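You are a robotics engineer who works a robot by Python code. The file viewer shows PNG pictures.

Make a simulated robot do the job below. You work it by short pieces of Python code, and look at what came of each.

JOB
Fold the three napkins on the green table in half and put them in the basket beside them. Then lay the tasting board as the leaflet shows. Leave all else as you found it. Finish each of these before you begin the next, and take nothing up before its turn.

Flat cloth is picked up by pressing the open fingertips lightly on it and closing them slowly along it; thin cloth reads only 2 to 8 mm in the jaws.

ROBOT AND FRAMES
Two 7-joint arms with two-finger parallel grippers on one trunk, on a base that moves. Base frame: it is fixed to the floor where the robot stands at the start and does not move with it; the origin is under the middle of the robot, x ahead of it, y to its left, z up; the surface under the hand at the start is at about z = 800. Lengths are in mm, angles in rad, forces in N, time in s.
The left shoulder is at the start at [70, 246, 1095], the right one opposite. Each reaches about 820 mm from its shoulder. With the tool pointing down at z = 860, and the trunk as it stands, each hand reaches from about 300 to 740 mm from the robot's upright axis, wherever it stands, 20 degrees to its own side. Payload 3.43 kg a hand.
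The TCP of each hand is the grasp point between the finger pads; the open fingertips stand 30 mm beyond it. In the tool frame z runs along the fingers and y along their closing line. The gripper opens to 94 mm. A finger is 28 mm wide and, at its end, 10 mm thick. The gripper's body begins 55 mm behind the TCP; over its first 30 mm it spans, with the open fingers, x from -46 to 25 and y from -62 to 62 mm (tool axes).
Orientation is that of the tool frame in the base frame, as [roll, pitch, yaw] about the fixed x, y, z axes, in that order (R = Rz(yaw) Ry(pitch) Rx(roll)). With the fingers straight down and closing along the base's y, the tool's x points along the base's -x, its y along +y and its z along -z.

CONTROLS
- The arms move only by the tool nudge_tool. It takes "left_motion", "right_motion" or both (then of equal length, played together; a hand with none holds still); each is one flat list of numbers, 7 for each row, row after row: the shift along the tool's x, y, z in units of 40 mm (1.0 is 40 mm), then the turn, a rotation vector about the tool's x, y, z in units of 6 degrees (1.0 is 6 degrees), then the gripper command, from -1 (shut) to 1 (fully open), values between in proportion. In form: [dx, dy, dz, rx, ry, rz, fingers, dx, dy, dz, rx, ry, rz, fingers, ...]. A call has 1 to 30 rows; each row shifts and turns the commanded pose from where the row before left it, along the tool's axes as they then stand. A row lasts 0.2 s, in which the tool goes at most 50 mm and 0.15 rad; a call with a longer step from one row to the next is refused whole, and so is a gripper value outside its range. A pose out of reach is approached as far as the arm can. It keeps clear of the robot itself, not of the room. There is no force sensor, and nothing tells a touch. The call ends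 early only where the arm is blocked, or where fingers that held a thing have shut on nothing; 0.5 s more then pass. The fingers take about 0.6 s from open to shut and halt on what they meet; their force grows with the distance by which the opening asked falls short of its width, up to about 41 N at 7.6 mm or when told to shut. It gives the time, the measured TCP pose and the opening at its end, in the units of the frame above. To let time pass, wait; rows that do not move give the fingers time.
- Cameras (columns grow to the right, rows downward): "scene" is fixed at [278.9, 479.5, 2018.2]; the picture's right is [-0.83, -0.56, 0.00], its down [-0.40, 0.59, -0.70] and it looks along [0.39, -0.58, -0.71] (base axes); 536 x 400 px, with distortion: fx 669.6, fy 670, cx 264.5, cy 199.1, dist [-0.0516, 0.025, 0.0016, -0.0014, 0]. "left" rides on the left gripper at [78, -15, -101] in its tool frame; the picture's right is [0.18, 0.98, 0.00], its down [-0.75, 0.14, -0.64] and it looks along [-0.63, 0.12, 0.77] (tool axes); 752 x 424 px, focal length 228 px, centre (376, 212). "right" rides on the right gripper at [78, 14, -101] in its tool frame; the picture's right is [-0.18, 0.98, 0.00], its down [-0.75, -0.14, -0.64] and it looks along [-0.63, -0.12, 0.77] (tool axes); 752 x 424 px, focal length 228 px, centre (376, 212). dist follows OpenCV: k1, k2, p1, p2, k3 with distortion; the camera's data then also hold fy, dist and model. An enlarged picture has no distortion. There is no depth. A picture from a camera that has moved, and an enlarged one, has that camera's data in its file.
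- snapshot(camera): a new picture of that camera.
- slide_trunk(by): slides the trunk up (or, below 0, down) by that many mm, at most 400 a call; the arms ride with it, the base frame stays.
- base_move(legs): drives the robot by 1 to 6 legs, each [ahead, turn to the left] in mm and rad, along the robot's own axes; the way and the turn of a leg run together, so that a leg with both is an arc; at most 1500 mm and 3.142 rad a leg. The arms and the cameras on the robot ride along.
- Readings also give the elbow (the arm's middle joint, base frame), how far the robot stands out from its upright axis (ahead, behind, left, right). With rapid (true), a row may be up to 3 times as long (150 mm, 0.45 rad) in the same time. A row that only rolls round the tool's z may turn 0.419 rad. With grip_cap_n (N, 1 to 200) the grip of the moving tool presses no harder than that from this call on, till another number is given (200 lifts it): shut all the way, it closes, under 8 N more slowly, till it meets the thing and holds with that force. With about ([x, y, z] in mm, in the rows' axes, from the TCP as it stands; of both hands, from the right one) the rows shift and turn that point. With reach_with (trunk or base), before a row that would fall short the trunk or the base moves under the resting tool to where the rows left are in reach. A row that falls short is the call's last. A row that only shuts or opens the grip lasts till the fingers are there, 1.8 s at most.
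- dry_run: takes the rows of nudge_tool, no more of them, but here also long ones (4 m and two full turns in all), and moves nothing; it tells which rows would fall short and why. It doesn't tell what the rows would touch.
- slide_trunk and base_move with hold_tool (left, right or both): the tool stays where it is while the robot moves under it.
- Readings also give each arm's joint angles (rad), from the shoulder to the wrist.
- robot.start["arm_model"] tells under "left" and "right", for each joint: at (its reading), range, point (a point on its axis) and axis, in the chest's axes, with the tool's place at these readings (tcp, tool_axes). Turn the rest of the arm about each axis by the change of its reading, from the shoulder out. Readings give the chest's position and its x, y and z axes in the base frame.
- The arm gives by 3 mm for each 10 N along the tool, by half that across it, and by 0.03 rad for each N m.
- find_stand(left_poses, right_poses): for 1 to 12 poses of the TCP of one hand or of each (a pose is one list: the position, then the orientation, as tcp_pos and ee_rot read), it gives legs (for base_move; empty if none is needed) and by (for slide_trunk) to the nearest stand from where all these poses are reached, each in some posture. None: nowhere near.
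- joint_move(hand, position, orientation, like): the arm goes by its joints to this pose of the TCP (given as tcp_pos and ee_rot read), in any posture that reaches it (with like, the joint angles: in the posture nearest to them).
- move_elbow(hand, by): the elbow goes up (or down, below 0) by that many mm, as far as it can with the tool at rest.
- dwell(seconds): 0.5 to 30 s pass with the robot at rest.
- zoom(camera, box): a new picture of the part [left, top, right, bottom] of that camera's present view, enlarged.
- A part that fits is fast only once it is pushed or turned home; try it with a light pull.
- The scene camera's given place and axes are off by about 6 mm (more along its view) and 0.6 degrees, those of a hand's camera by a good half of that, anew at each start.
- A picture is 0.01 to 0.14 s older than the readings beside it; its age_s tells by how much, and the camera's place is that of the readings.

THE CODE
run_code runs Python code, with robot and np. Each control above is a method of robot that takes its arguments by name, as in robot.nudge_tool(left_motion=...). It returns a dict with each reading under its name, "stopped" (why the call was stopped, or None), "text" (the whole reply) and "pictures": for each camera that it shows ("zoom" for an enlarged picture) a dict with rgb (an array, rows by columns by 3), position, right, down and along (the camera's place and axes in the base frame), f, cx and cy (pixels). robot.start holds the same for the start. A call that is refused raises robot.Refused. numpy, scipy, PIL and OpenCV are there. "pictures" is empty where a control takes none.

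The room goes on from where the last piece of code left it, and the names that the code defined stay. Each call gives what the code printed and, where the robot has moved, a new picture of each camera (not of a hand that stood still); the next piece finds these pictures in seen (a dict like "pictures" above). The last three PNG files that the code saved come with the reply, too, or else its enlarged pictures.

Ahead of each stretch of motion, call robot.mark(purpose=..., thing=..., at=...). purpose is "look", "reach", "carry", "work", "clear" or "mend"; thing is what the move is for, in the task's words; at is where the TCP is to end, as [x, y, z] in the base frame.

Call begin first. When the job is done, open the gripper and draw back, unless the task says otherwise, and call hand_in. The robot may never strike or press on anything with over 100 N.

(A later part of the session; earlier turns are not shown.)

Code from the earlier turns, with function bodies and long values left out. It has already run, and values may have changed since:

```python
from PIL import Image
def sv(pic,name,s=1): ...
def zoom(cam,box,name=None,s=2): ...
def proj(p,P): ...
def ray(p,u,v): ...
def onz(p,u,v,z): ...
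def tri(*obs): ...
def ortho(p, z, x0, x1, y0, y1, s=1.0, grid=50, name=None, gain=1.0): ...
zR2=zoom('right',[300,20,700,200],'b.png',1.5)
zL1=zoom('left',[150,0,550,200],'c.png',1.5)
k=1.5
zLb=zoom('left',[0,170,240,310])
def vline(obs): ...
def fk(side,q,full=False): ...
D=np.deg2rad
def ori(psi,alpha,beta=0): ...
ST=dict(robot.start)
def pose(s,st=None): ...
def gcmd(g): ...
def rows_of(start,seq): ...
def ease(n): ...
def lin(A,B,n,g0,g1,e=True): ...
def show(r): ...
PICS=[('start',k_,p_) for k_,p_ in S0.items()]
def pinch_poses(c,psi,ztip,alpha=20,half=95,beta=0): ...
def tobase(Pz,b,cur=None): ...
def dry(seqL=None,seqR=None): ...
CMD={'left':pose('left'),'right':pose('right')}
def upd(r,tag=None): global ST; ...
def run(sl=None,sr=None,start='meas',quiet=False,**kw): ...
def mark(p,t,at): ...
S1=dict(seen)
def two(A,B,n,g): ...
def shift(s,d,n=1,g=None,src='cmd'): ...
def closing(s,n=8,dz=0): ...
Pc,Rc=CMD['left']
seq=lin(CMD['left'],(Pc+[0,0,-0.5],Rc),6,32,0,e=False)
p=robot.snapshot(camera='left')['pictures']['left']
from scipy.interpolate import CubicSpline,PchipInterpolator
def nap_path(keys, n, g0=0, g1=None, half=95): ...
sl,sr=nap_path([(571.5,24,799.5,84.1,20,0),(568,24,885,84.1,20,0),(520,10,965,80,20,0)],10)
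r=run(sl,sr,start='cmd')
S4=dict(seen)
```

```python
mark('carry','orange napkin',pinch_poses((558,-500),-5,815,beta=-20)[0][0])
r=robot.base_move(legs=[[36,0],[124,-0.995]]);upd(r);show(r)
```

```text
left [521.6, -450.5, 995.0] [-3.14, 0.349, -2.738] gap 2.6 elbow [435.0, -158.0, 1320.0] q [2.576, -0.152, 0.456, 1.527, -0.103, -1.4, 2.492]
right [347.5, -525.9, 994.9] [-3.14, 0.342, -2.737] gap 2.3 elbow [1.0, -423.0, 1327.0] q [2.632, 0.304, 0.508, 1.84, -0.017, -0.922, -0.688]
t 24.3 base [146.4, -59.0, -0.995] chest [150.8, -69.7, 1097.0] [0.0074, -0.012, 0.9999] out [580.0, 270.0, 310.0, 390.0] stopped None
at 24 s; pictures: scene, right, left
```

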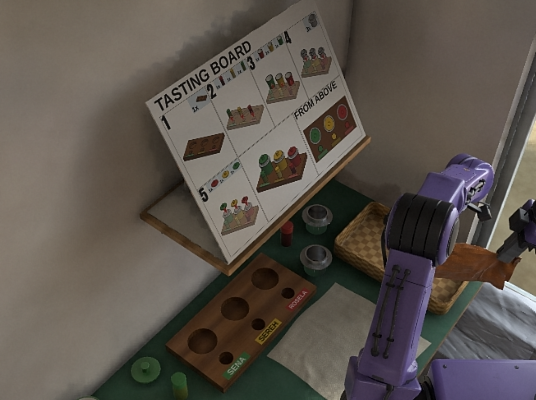

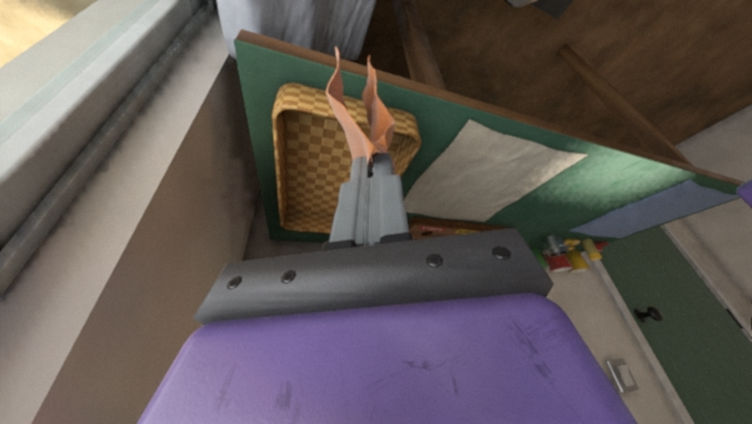

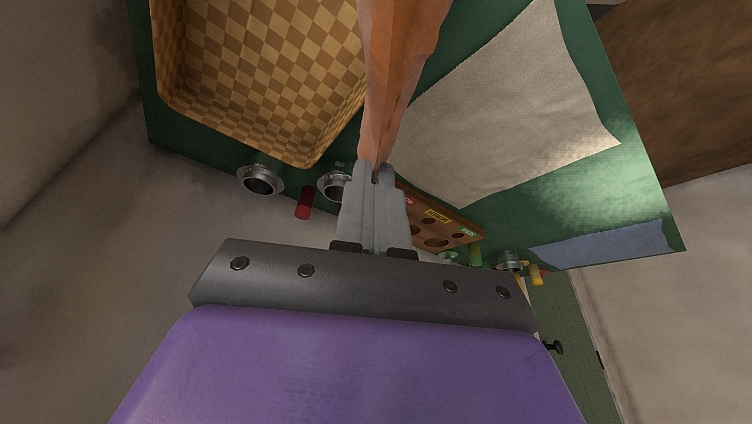

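```python
S5=dict(seen)
for k_,p_ in seen.items(): PICS.append(('s5',k_,p_))
def side(ims,name): Image.fromarray(np.hstack([np.array(i) for i in ims])).save(name)
side([ortho(S5[c],805,370,900,-720,-330,1.3,gain=1.4) for c in ('left','right','scene')],'a.png')
side([ortho(S5[c],842,370,900,-720,-330,1.3,gain=1.4) for c in ('left','right','scene')],'b.png')
zL5=zoom('left',[215,130,375,230]);zL5b=zoom('left',[380,165,560,295])
zoom('scene',[400,190,536,320],'c.png',1.6)
```

```text
at 26 s; pictures: a.png, b.png, c.png
```

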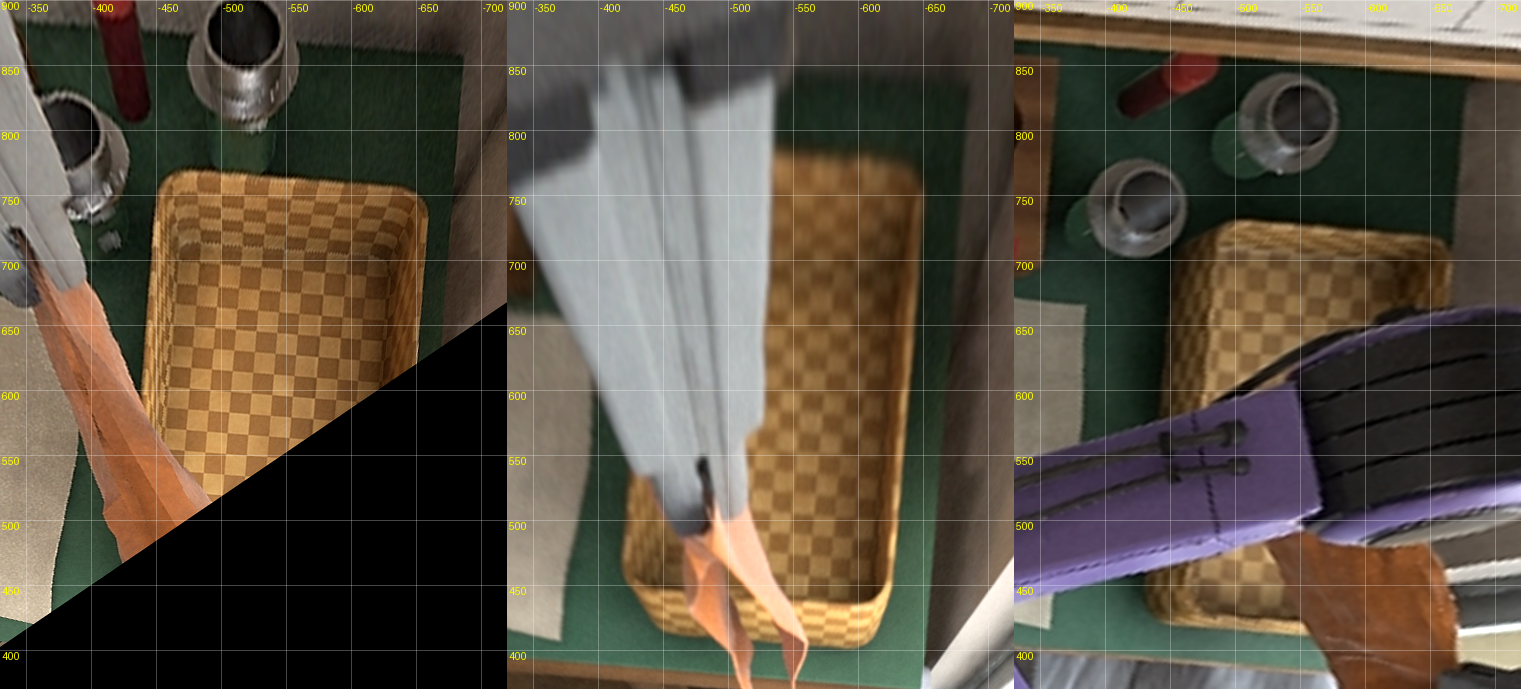

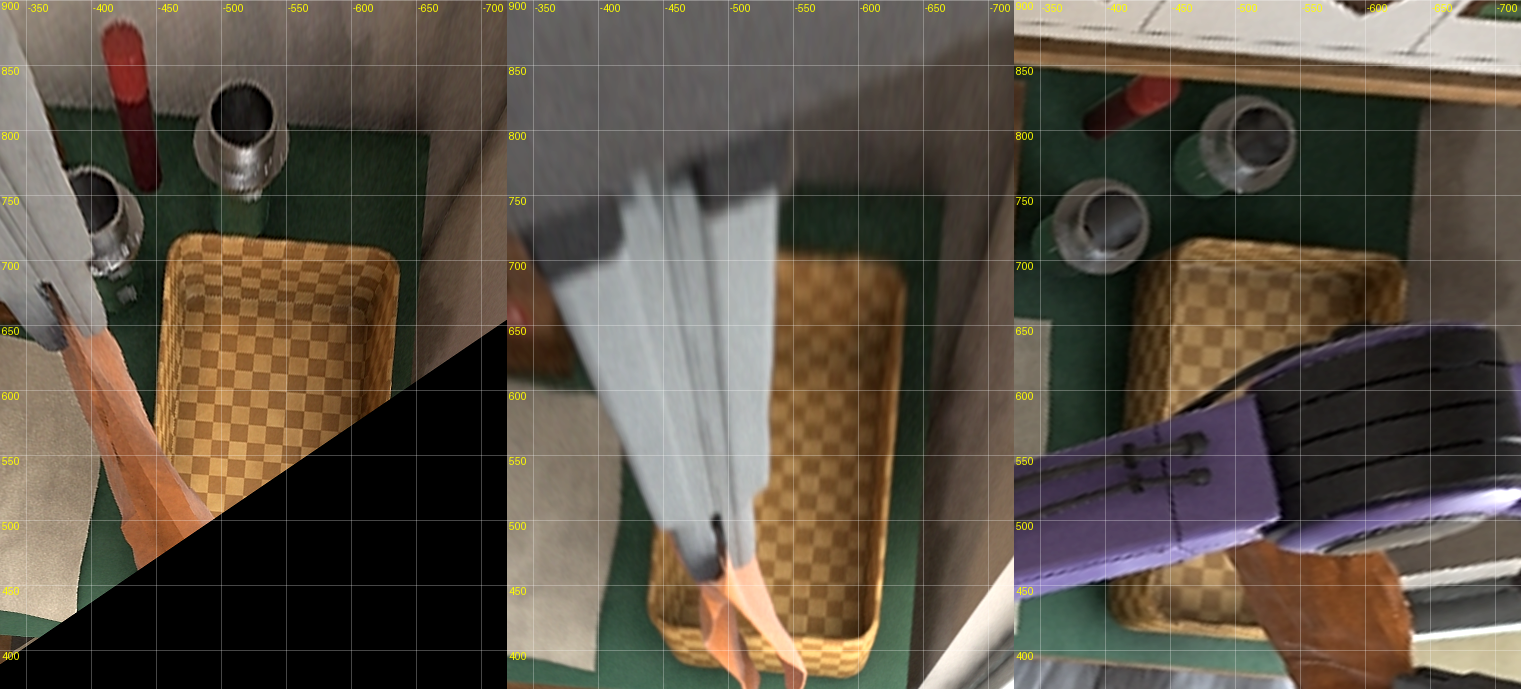

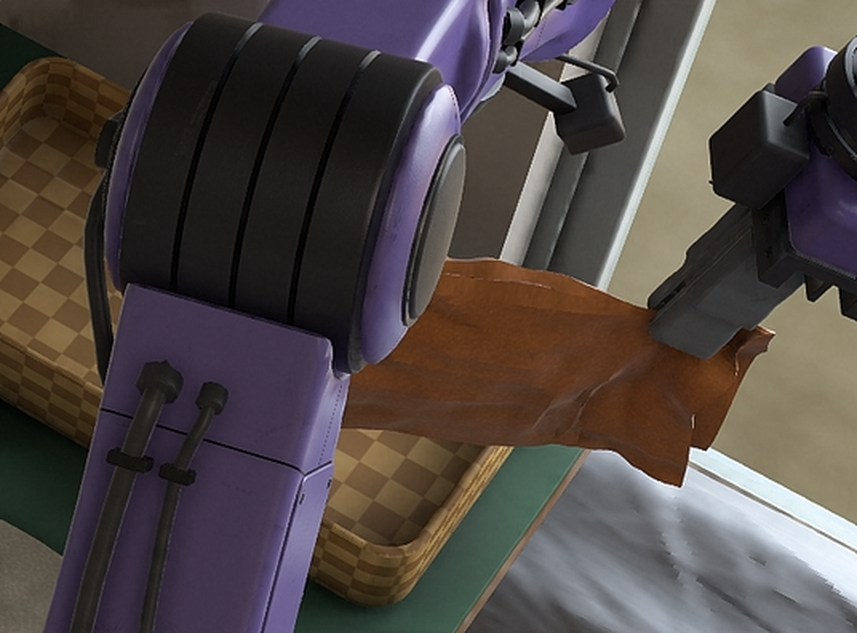

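```python
BC=np.array([560.,-534]);BPSI=-4.7
def bk(v,z,beta=-20,u=0,al=20):
    c,s=np.cos(D(BPSI)),np.sin(D(BPSI))
    return (BC[0]+u*c-v*s,BC[1]+u*s+v*c,z,BPSI,al,beta)
def nap_state():
    (PL,RL),(PR,RR)=pose('left'),pose('right')
    tl=PL+RL@[8,0,30];tr=PR+RR@[8,0,30];c=(tl+tr)/2;d=tl-tr
    return (c[0],c[1],c[2],np.rad2deg(np.arctan2(d[1],d[0]))),np.linalg.norm(d)
ns,sp=nap_state();print(ns,sp)
k0=(*ns,20,0)
sl,sr=nap_path([k0,bk(-55,955,-16,u=-25),bk(-72,925)],12)
sl2,sr2=nap_path([bk(-72,925),bk(-68,899),bk(-29,880),bk(-1,857),bk(22,830),bk(31,813)],12)
d=robot.dry_run(left_motion=rows_of(pose('left'),sl+sl2),right_motion=rows_of(pose('right'),sr+sr2));print(d['text'])
```

```text
(np.float64(436.98950164187784), np.float64(-487.20882979752054), np.float64(964.0137008049094), np.float64(23.41559043778444)) 189.94256903585602
every row is in reach
at 26 s; pictures: scene
```

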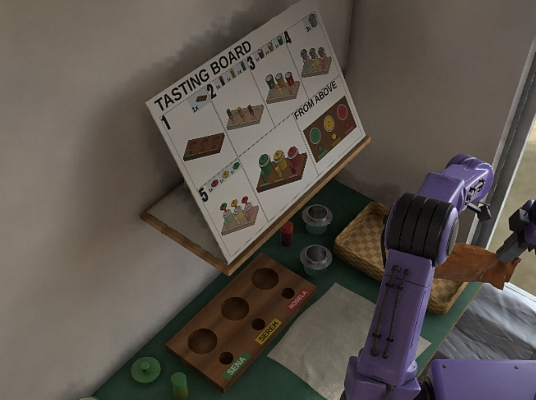

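```python
mark('carry','orange napkin',sl2[-1][0])
r=run(sl,sr);show(r)
```

```text
left at [ 644.3 -601.9  955.6] err [-2.6  0.9  1.5] rot err deg [0.43 0.14 0.13] gap 2.6 elbow [510.1, -209.0, 1226.0]
right at [ 454.6 -585.9  954.8] err [-3.   1.3  0.7] rot err deg [-0.05 -0.16 -0.09] gap 2.3 elbow [125.0, -389.0, 1302.0]
left [644.3, -601.9, 955.6] [-2.78, 0.325, -3.1] gap 2.6 elbow [510.1, -209.0, 1226.0] q [2.135, -0.033, 0.428, 0.998, -0.478, -0.937, 1.827]
right [454.6, -585.9, 954.8] [-2.771, 0.33, -3.101] gap 2.3 elbow [125.0, -389.0, 1302.0] q [2.471, -0.124, 0.471, 1.562, -0.525, -0.597, 0.11]
t 30.4 base [146.4, -59.0, -0.995] chest [150.8, -69.4, 1096.7] [0.0074, -0.0117, 0.9999] out [760.0, 270.0, 310.0, 310.0] stopped None
at 30 s; pictures: scene, right, left
```

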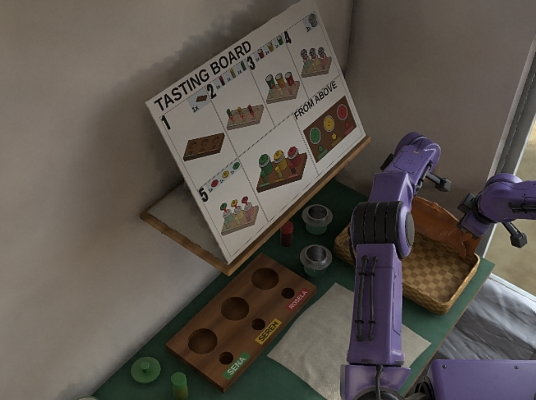

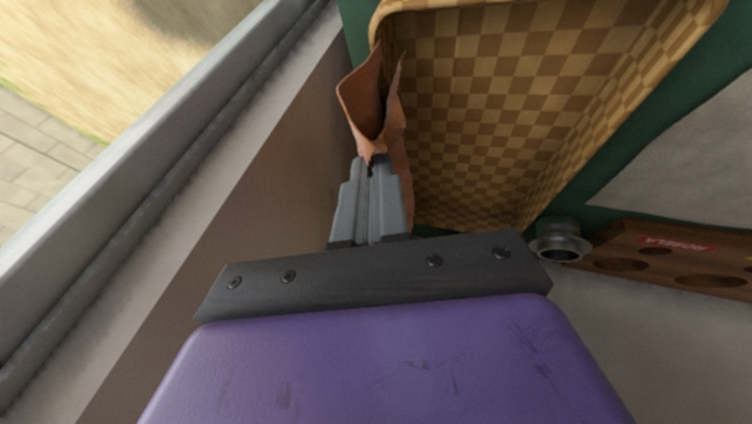

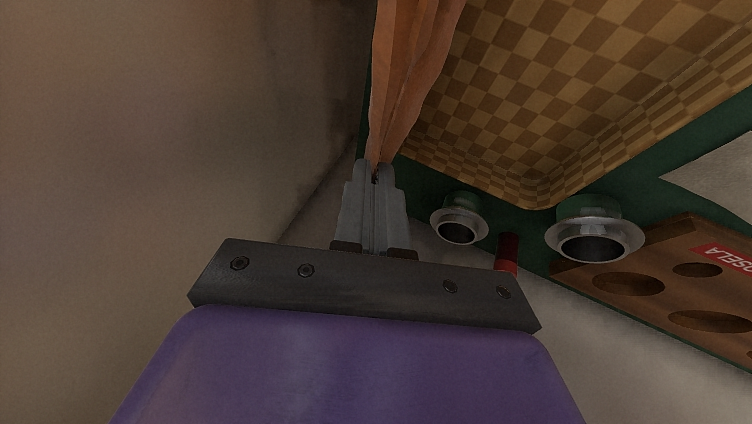

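```python
import time
S6=dict(seen)
for k_,p_ in seen.items(): PICS.append(('s6',k_,p_))
zL6=zoom('left',[415,175,665,290]);zR6=zoom('right',[510,195,752,310])
r=run(sl2,sr2,start='cmd')
zoom('scene',[330,190,490,320],'c.png',1.6)
```

```text
left at [ 653.6 -499.6  843.1] err [-1.8  0.5  1. ] rot err deg [ 0.05 -0.04  0.29] gap 2.6 elbow [511.0, -193.0, 1250.0]
right at [ 464.  -483.2  843.2] err [-2.   1.4  1.1] rot err deg [-0.   -0.05 -0.01] gap 2.3 elbow [150.0, -431.0, 1241.0]
at 34 s; pictures: scene, right, left, c.png
```

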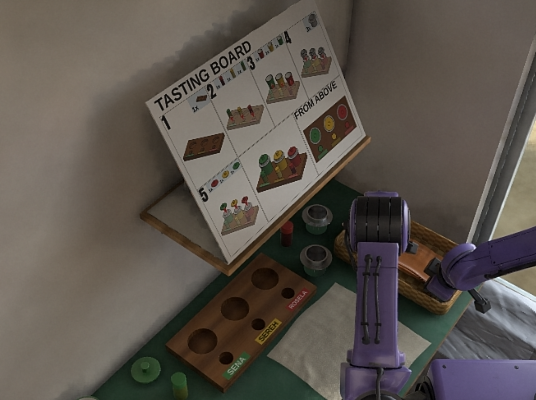

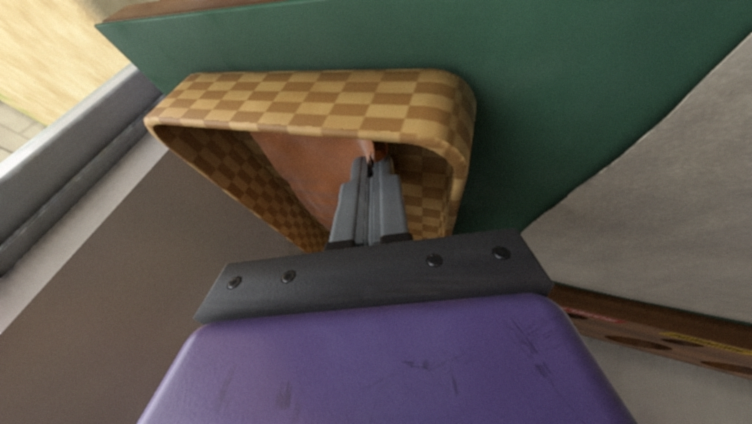

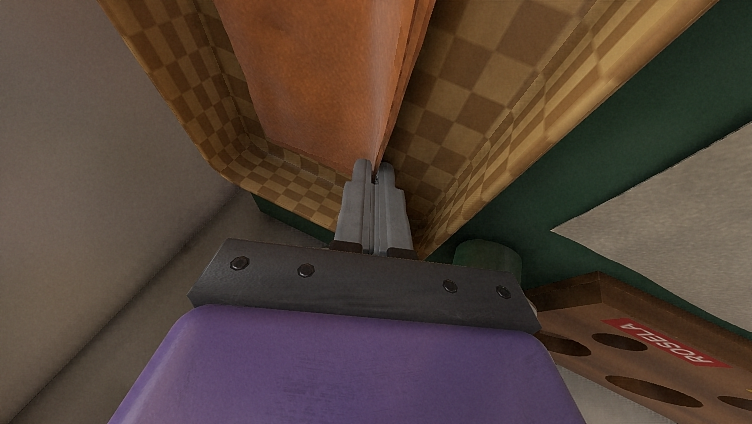

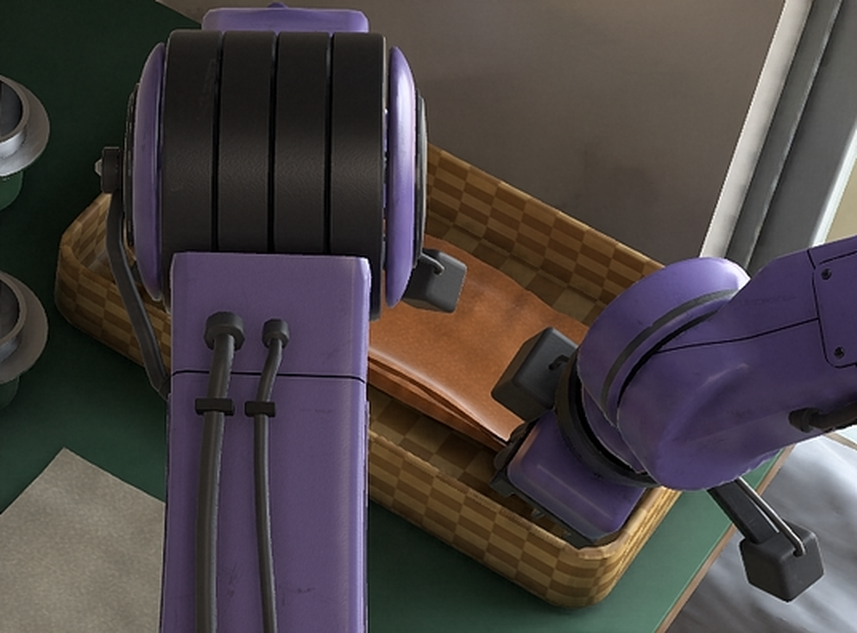

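```python
def nap_rows(keys,half=95):
    sl=[];sr=[]
    for (x,y,z,psi,al,be),g in keys:
        A,B=pinch_poses((x,y),psi,z,al,half,be);sl.append((A[0],A[1],g));sr.append((B[0],B[1],g))
    return sl,sr
def release_keys(z0):
    return [(bk(31,z0+1),10),(bk(31,z0+2),18),(bk(33,z0+3),18),(bk(42,z0+6),18),(bk(51,z0+14),18),(bk(58,z0+30),18),(bk(66,z0+55,-16),20),(bk(72,z0+80,-12,u=-8),24),(bk(75,z0+92,-10,u=-15),28)]
sl,sr=nap_rows(release_keys(813))
mark('clear','orange napkin',sl[-1][0])
r=run(sl,sr,start='cmd')
zoom('scene',[330,190,490,320],'c.png',1.6)
```

```text
left at [ 641.4 -459.5  936.9] err [-2.2  0.7  1.4] rot err deg [0.21 0.08 0.04] gap 27.8 elbow [510.0, -139.0, 1306.0]
right at [ 451.4 -442.6  936.2] err [-2.8  2.1  0.7] rot err deg [-0.28 -0.02 -0.02] gap 28.1 elbow [91.0, -444.0, 1278.0]
at 42 s; pictures: scene, right, left, c.png
```

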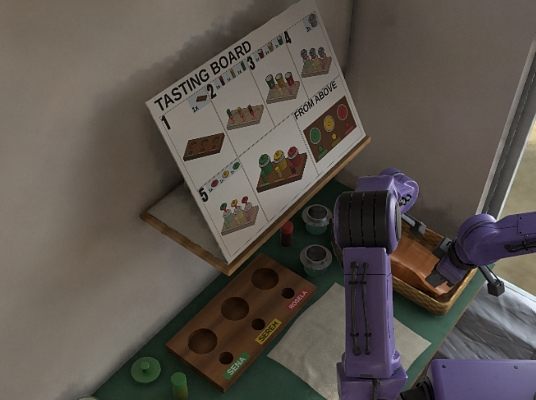

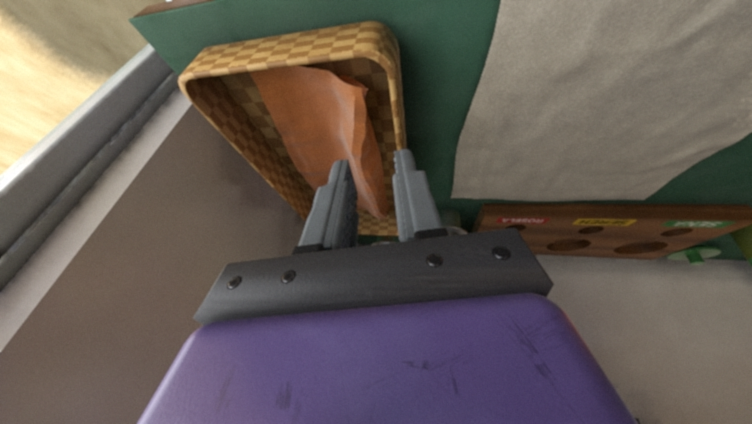

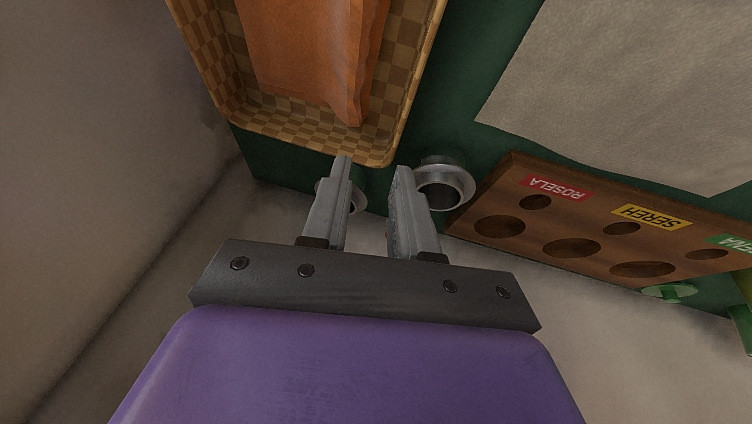

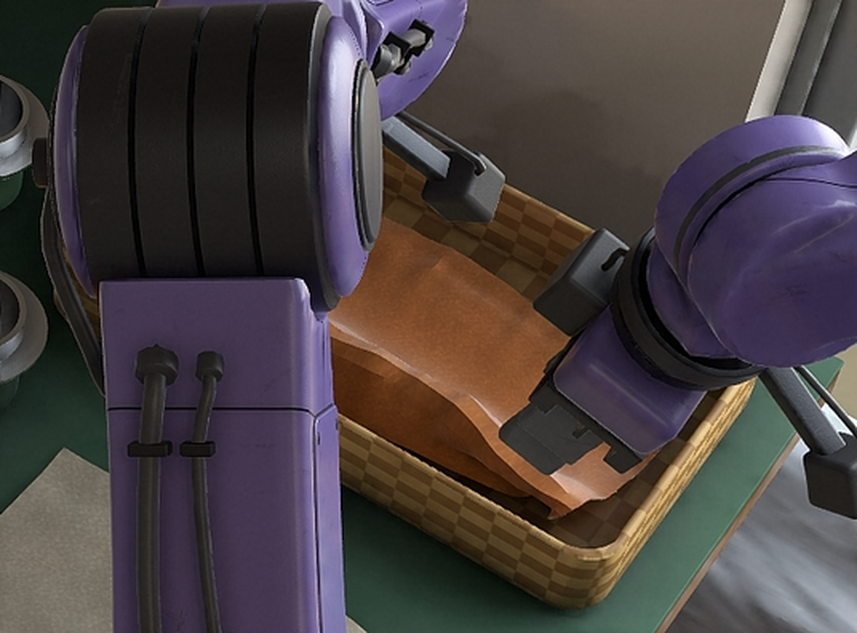

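```python
S7=dict(seen)
for k_,p_ in seen.items(): PICS.append(('s7',k_,p_))
zoom('left',[180,0,450,170],'a.png',1.4);zoom('right',[170,20,470,240],'b.png',1.4)
zL7=zoom('left',[405,140,625,275]);zL7b=zoom('left',[552,190,752,360]);zR7=zoom('right',[470,190,752,290])
side([ortho(S7[c],808,370,900,-720,-330,1.3,gain=1.4) for c in ('left','right','scene')],'c.png')
```

```text
at 42 s; pictures: a.png, b.png, c.png
```

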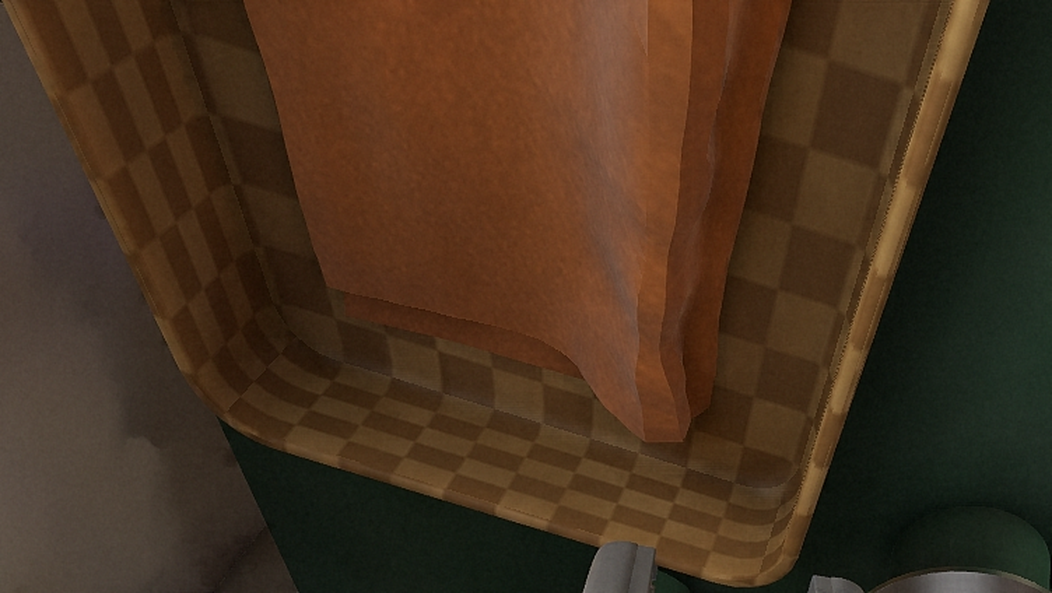

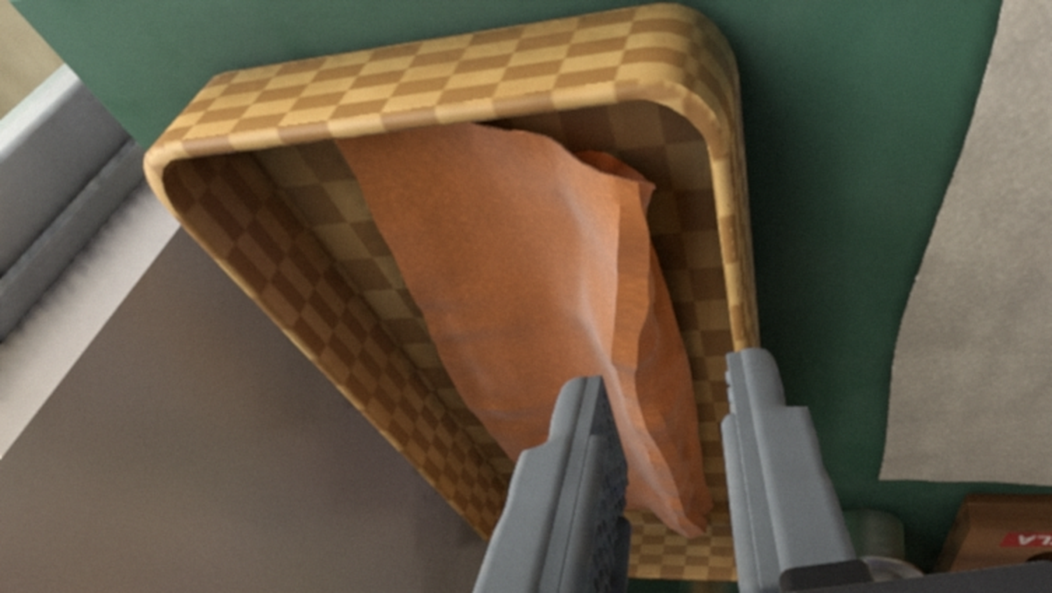

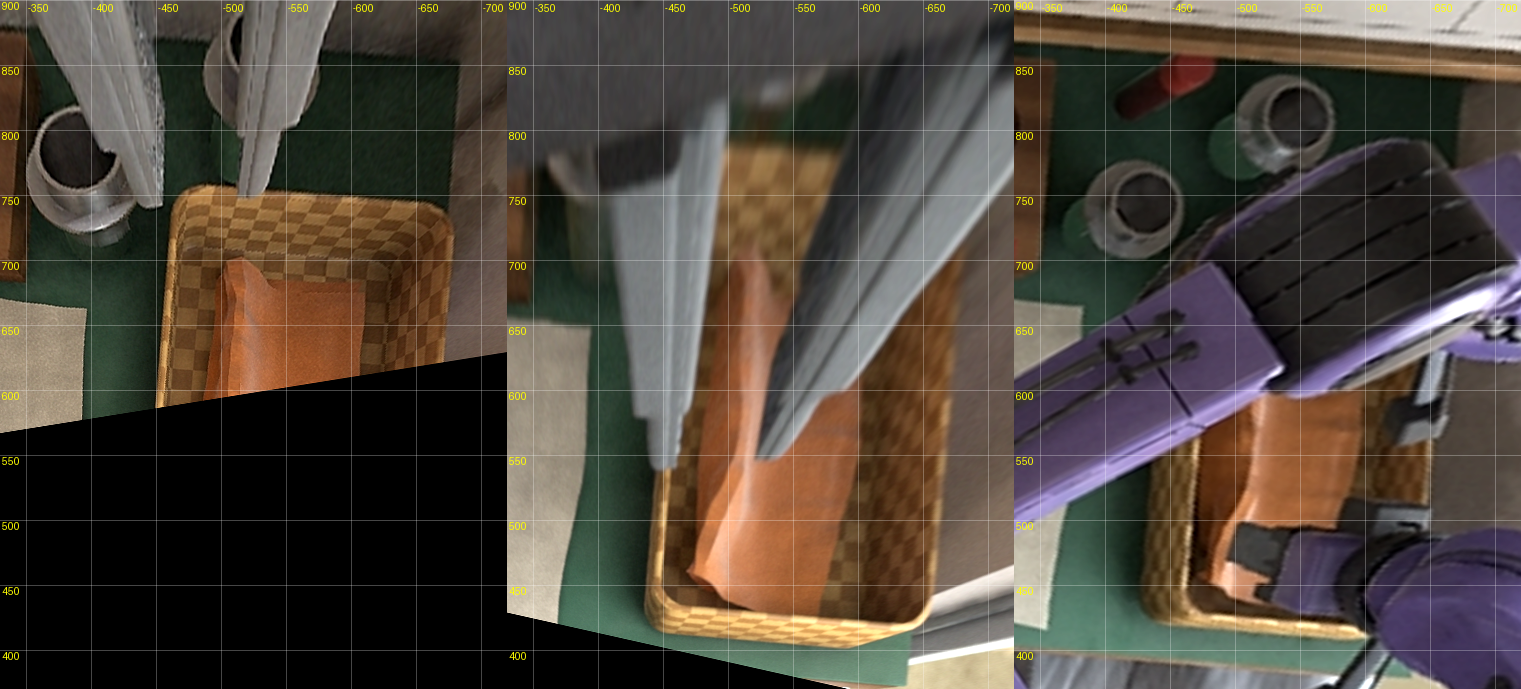

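```python
print('near-left',tri((zR2,666/k,352/k),(zL1,173/k,101/k),(S5['left'],621,144),(S5['right'],587,155)))
print('near-right',tri((zR2,47/k,404/k),(S5['right'],470,120)))
print('far-right',tri((zLb,221/k,90/k),(S7['left'],474,121),(S7['right'],453,198),(S6['left'],657,176)))
print('far-left',tri((S5['left'],458,209),(S1['right'],135,75),(S4['right'],174,52),(S5['right'],485,221)))
```

```text
near-left (array([ 437.70751571, -117.97896688,  801.60871535]), [3.9, 1.4, 4.0, 1.3])
near-right (array([ 410.54446289, -364.72715664,  799.96409491]), [1.0, 1.0])
far-right (array([ 666.95595384, -392.90619295,  799.54294294]), [2.6, 1.5, 4.2, 1.6])
far-left (array([ 688.74516593, -142.34131132,  796.40477436]), [6.2, 2.2, 2.6, 2.5])
at 42 s; pictures: none, as the robot has not moved
```

```python
kk=release_keys(813)[-1][0]
sl,sr=nap_path([kk,(543,-300,880,-5.7,20,-2),(549.5,-253,812,-5.7,20,0)],9,28,58)
a_,b_=nap_rows([((549.5,-253,804,-5.7,20,0),58),((549.5,-253,800.3,-5.7,20,0),58)]);sl+=a_;sr+=b_
d=robot.dry_run(left_motion=rows_of(pose('left'),sl),right_motion=rows_of(pose('right'),sr));print(d['text'])
if d['text'].startswith('every'):
    mark('reach','white napkin',sl[-1][0])
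    r=run(sl,sr)
```

```text
every row is in reach
left at [ 641.3 -262.   833.6] err [-0.   0.2  2.4] rot err deg [-0.05 -0.28  0.21] gap 57.7 elbow [474.0, -144.0, 1320.0]
right at [ 452.2 -242.8  834.1] err [-0.   0.5  2.9] rot err deg [ 0.09 -0.   -0.15] gap 56.3 elbow [190.0, -381.0, 1241.0]
at 45 s; pictures: scene, right, left
```

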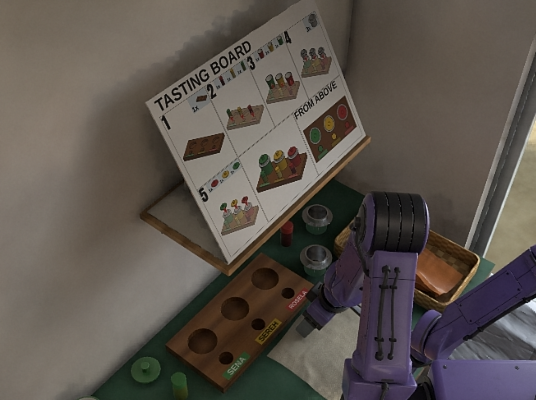

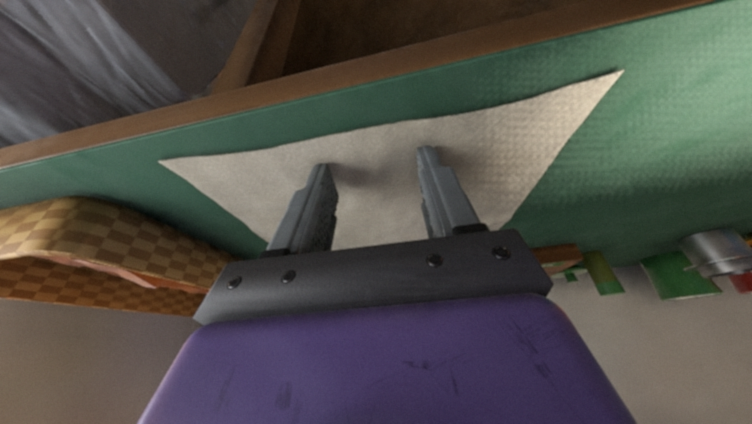

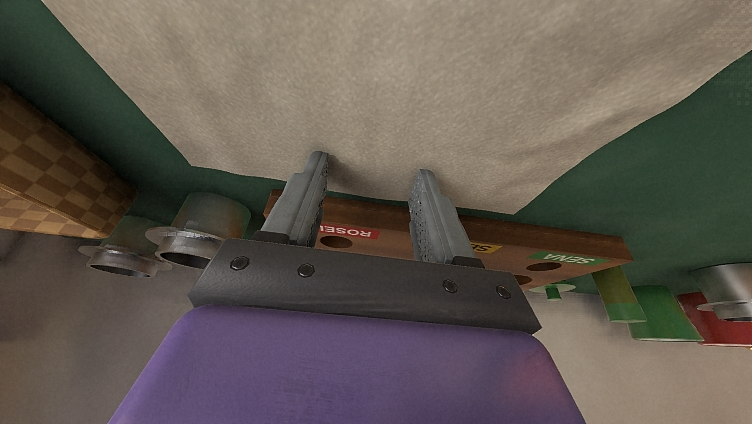

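```python
S8=dict(seen)
for k_,p_ in seen.items(): PICS.append(('s8',k_,p_))
print([onz(S8['right'],*q,802.5).round() for q in [(158,161),(624,70)]],[onz(S8['left'],*q,802.5).round() for q in [(191,165),(513,214)]])
mark('work','white napkin',CMD['left'][0])
r=run(closing('left',10,-1.0),closing('right',10,-1.0),start='cmd')
pl=robot.snapshot(camera='left')['pictures']['left'];pr=robot.snapshot(camera='right')['pictures']['right']
side([ortho(p,802.5,380,720,-420,-90,2,gain=1.3) for p in (pl,pr)],'a.png')
```

```text
[array([ 408., -359.,  802.]), array([ 433., -119.,  802.])] [array([ 664., -393.,  802.]), array([ 687., -149.,  802.])]
left at [ 641.  -262.1  833.6] err [-0.3  0.1  3.4] rot err deg [-0.12 -0.39  0.08] gap 6.7 elbow [474.0, -142.0, 1320.0]
right at [ 452.1 -242.6  834. ] err [-0.1  0.7  3.8] rot err deg [ 0.33 -0.26 -0.28] gap 1.7 elbow [188.0, -385.9, 1237.0]
at 49 s; pictures: scene, right, left, a.png
```

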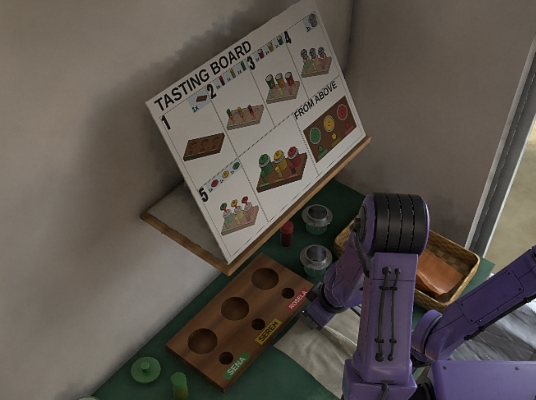

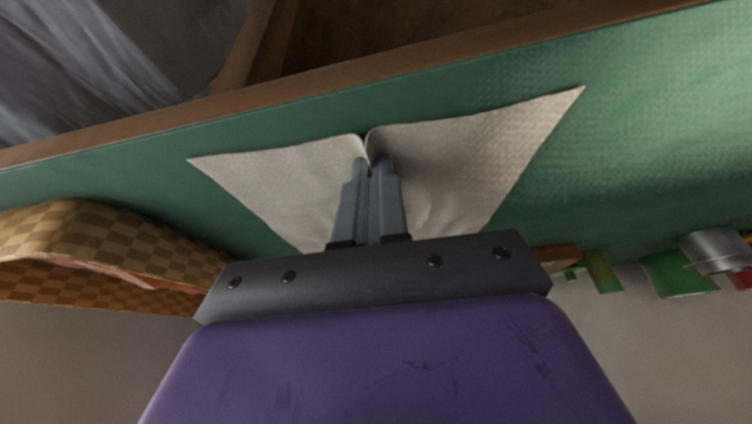

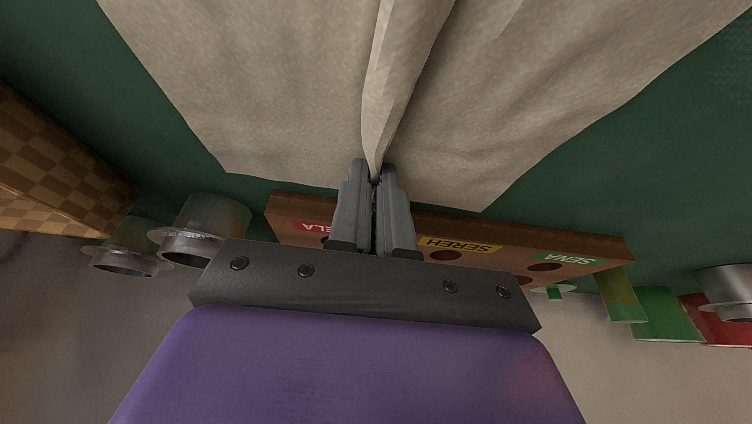

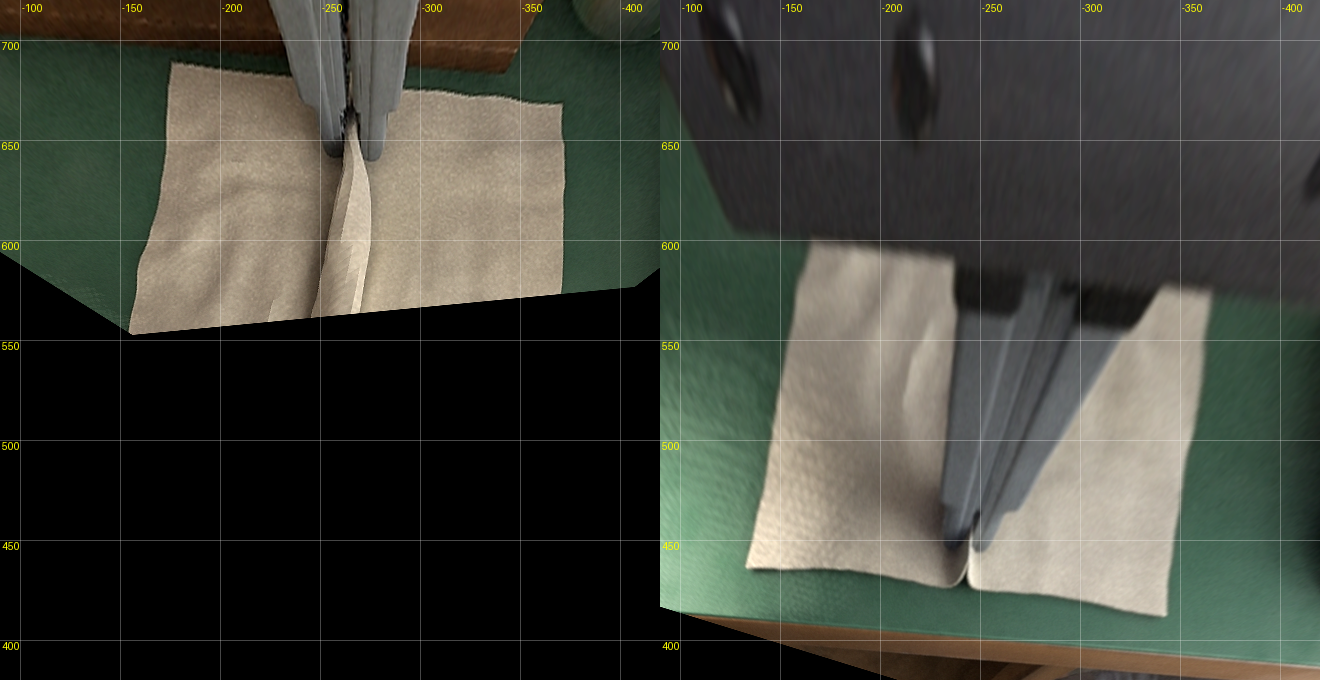

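```python
sl,sr=nap_path([(549.5,-253,799.3,-5.7,20,0),(540,-255,885,-5.7,20,0),(520,-310,958,-5.5,20,-3),(520,-450,965,-5,20,-10),bk(-60,960,-17,u=-18),bk(-72,935)],22)
d=robot.dry_run(left_motion=rows_of(CMD['left'],sl),right_motion=rows_of(CMD['right'],sr));print(d['text'])
if d['text'].startswith('every'):
    mark('carry','white napkin',pinch_poses(bk(35,820)[:2],BPSI,820,beta=-20)[0][0])
    r=run(sl,sr,start='cmd')
    zoom('scene',[360,170,520,300],'c.png',1.6)
```

```text
every row is in reach
left at [ 646.6 -601.9  964.5] err [-0.3  0.9  0.4] rot err deg [ 0.   -0.16 -0.01] gap 2.3 elbow [504.0, -209.0, 1233.0]
right at [ 457.9 -587.1  963.3] err [ 0.3  0.1 -0.8] rot err deg [ 0.27 -0.03  0.02] gap 1.7 elbow [66.0, -494.0, 1225.0]
at 55 s; pictures: scene, right, left, c.png
```

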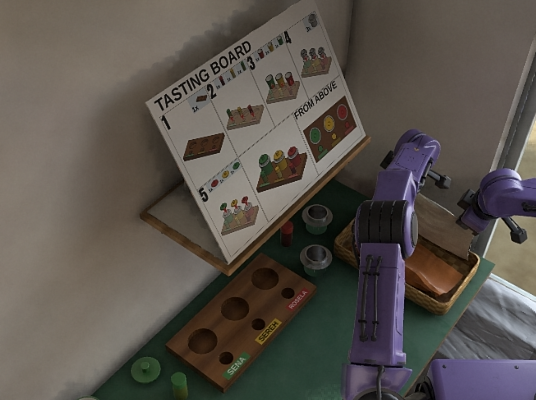

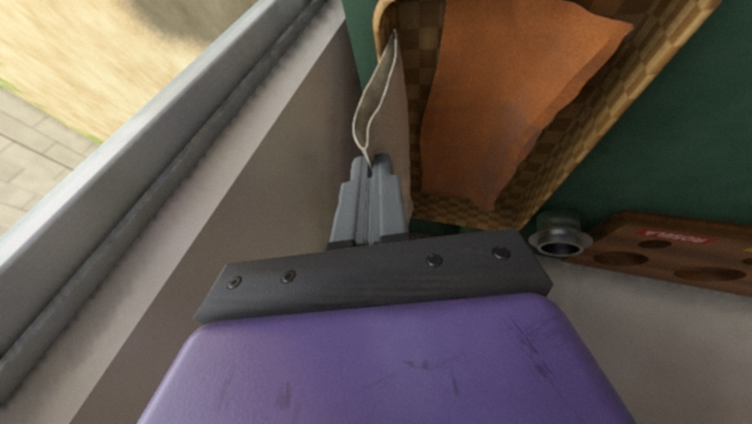

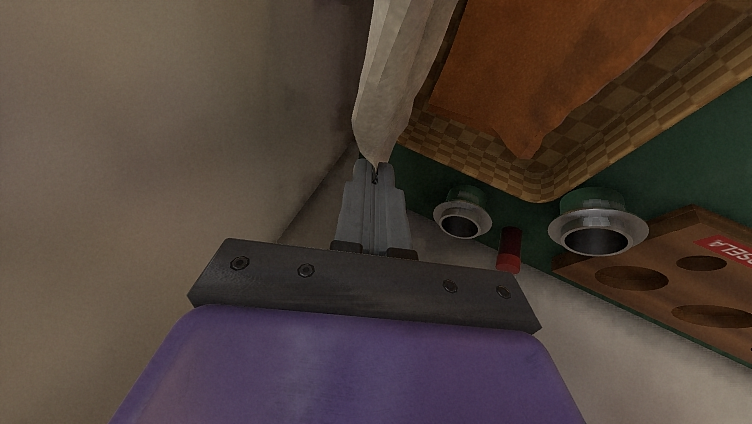

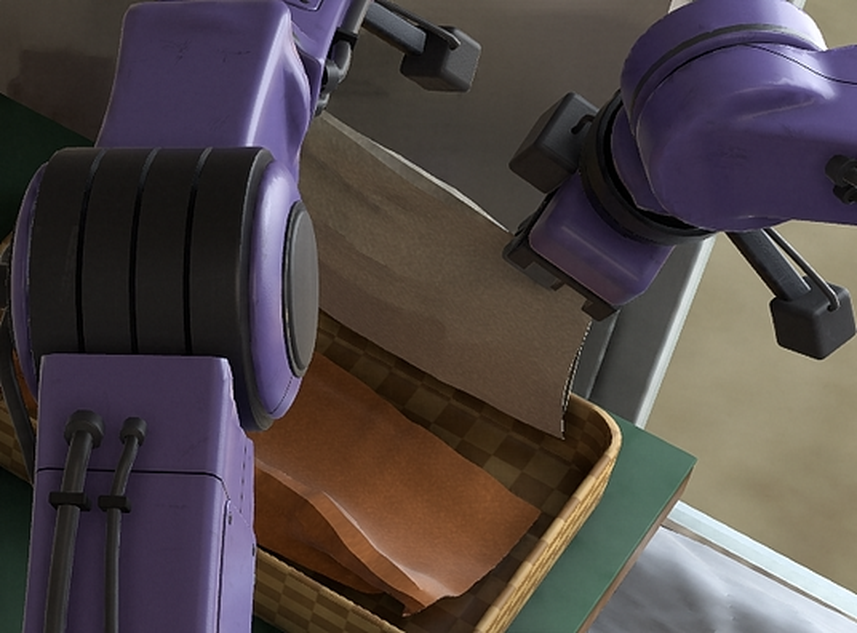

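```python
for k_,p_ in seen.items(): PICS.append(('s9',k_,p_))
sl,sr=nap_path([bk(-72,935),bk(-65,912),bk(-31,892),bk(0,867),bk(25,838),bk(35,818)],12)
r=run(sl,sr,start='cmd')
zoom('scene',[330,190,490,320],'c.png',1.6)
```

```text
left at [ 656.8 -495.8  847.4] err [1.1 0.3 0.3] rot err deg [-0.1  -0.16  0.06] gap 2.3 elbow [501.0, -195.0, 1256.0]
right at [ 466.5 -480.1  846.7] err [ 0.2  0.5 -0.4] rot err deg [ 0.27 -0.15  0.02] gap 1.7 elbow [126.0, -475.0, 1200.0]
at 58 s; pictures: scene, right, left, c.png
```

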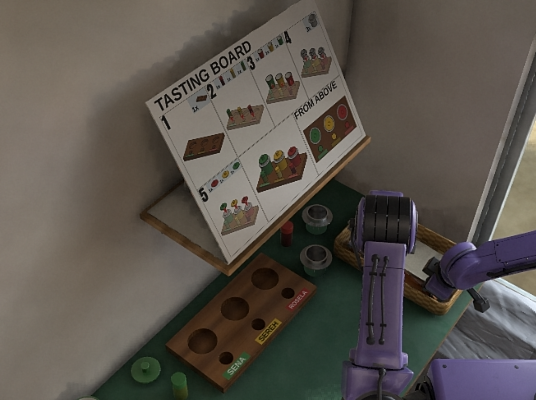

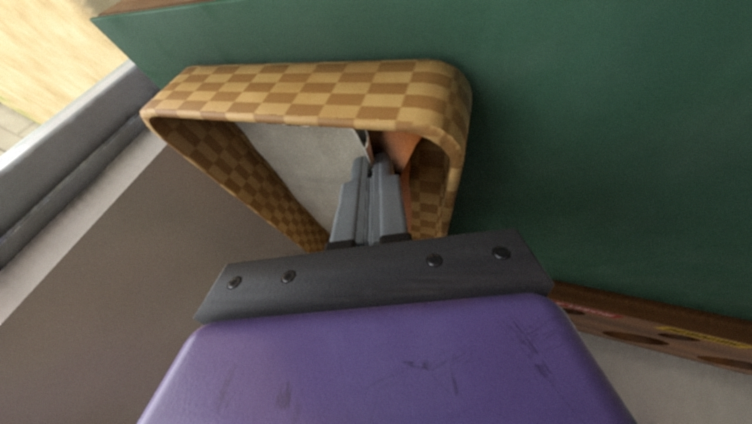

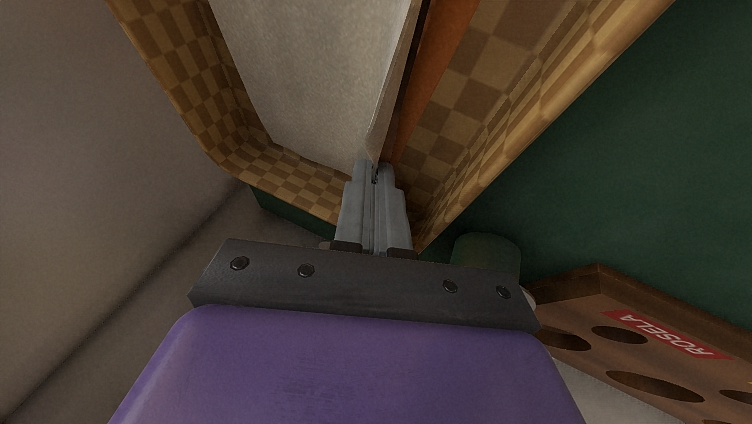

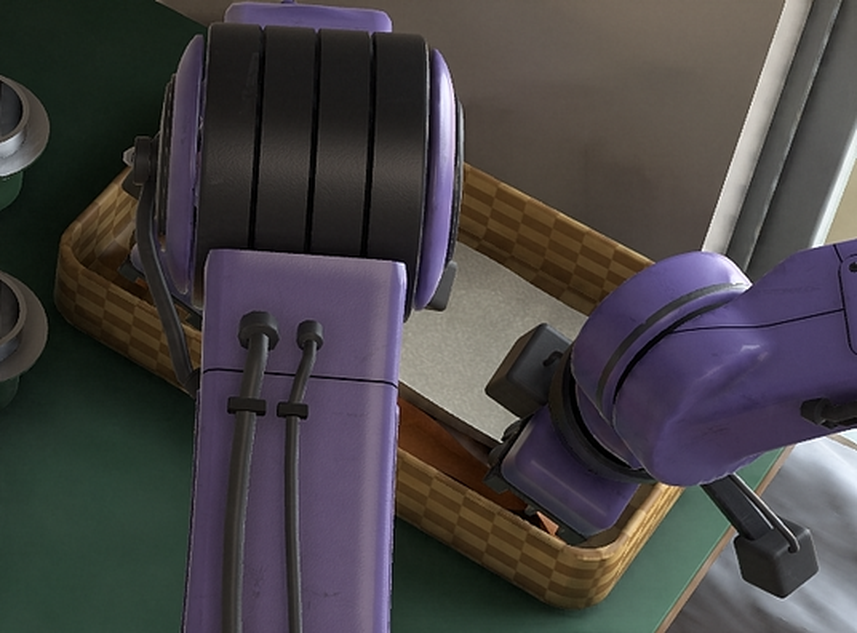

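```python
def rel2w(ahead,left,b=None):
    b=b or ST['robot x, y, heading'];c,s=np.cos(b[2]),np.sin(b[2])
    return b[0]+ahead*c-left*s,b[1]+ahead*s+left*c
def release2(v0,z0):
    return [(bk(v0,z0+1),10),(bk(v0,z0+2),17),(bk(v0+2,z0+3),18),(bk(v0+9,z0+7),18),(bk(v0+17,z0+15),18),(bk(v0+23,z0+31),18)]
ks=release2(35,818)
sl,sr=nap_rows(ks)
cx,cy=rel2w(430,20)
a_,b_=nap_path([ks[-1][0],bk(70,890,-14,u=-25),(cx,cy,925,20,20,0)],10,18,45);sl+=a_;sr+=b_
d=robot.dry_run(left_motion=rows_of(CMD['left'],sl),right_motion=rows_of(CMD['right'],sr));print(d['text'])
if d['text'].startswith('every'):
    mark('clear','white napkin',sl[-1][0])
    r=run(sl,sr,start='cmd')
    zoom('scene',[330,190,490,320],'c.png',1.6)
```

```text
every row is in reach
left at [ 485.1 -376.2  954.7] err [ 1.1  1.  -1.2] rot err deg [-0.32  0.01 -0.08] gap 43.5 elbow [402.0, -123.0, 1348.0]
right at [ 305.6 -442.2  956.3] err [0.1 0.  0.4] rot err deg [0.47 0.05 0.08] gap 43.2 elbow [-89.0, -515.0, 1196.0]
at 67 s; pictures: scene, right, left, c.png
```

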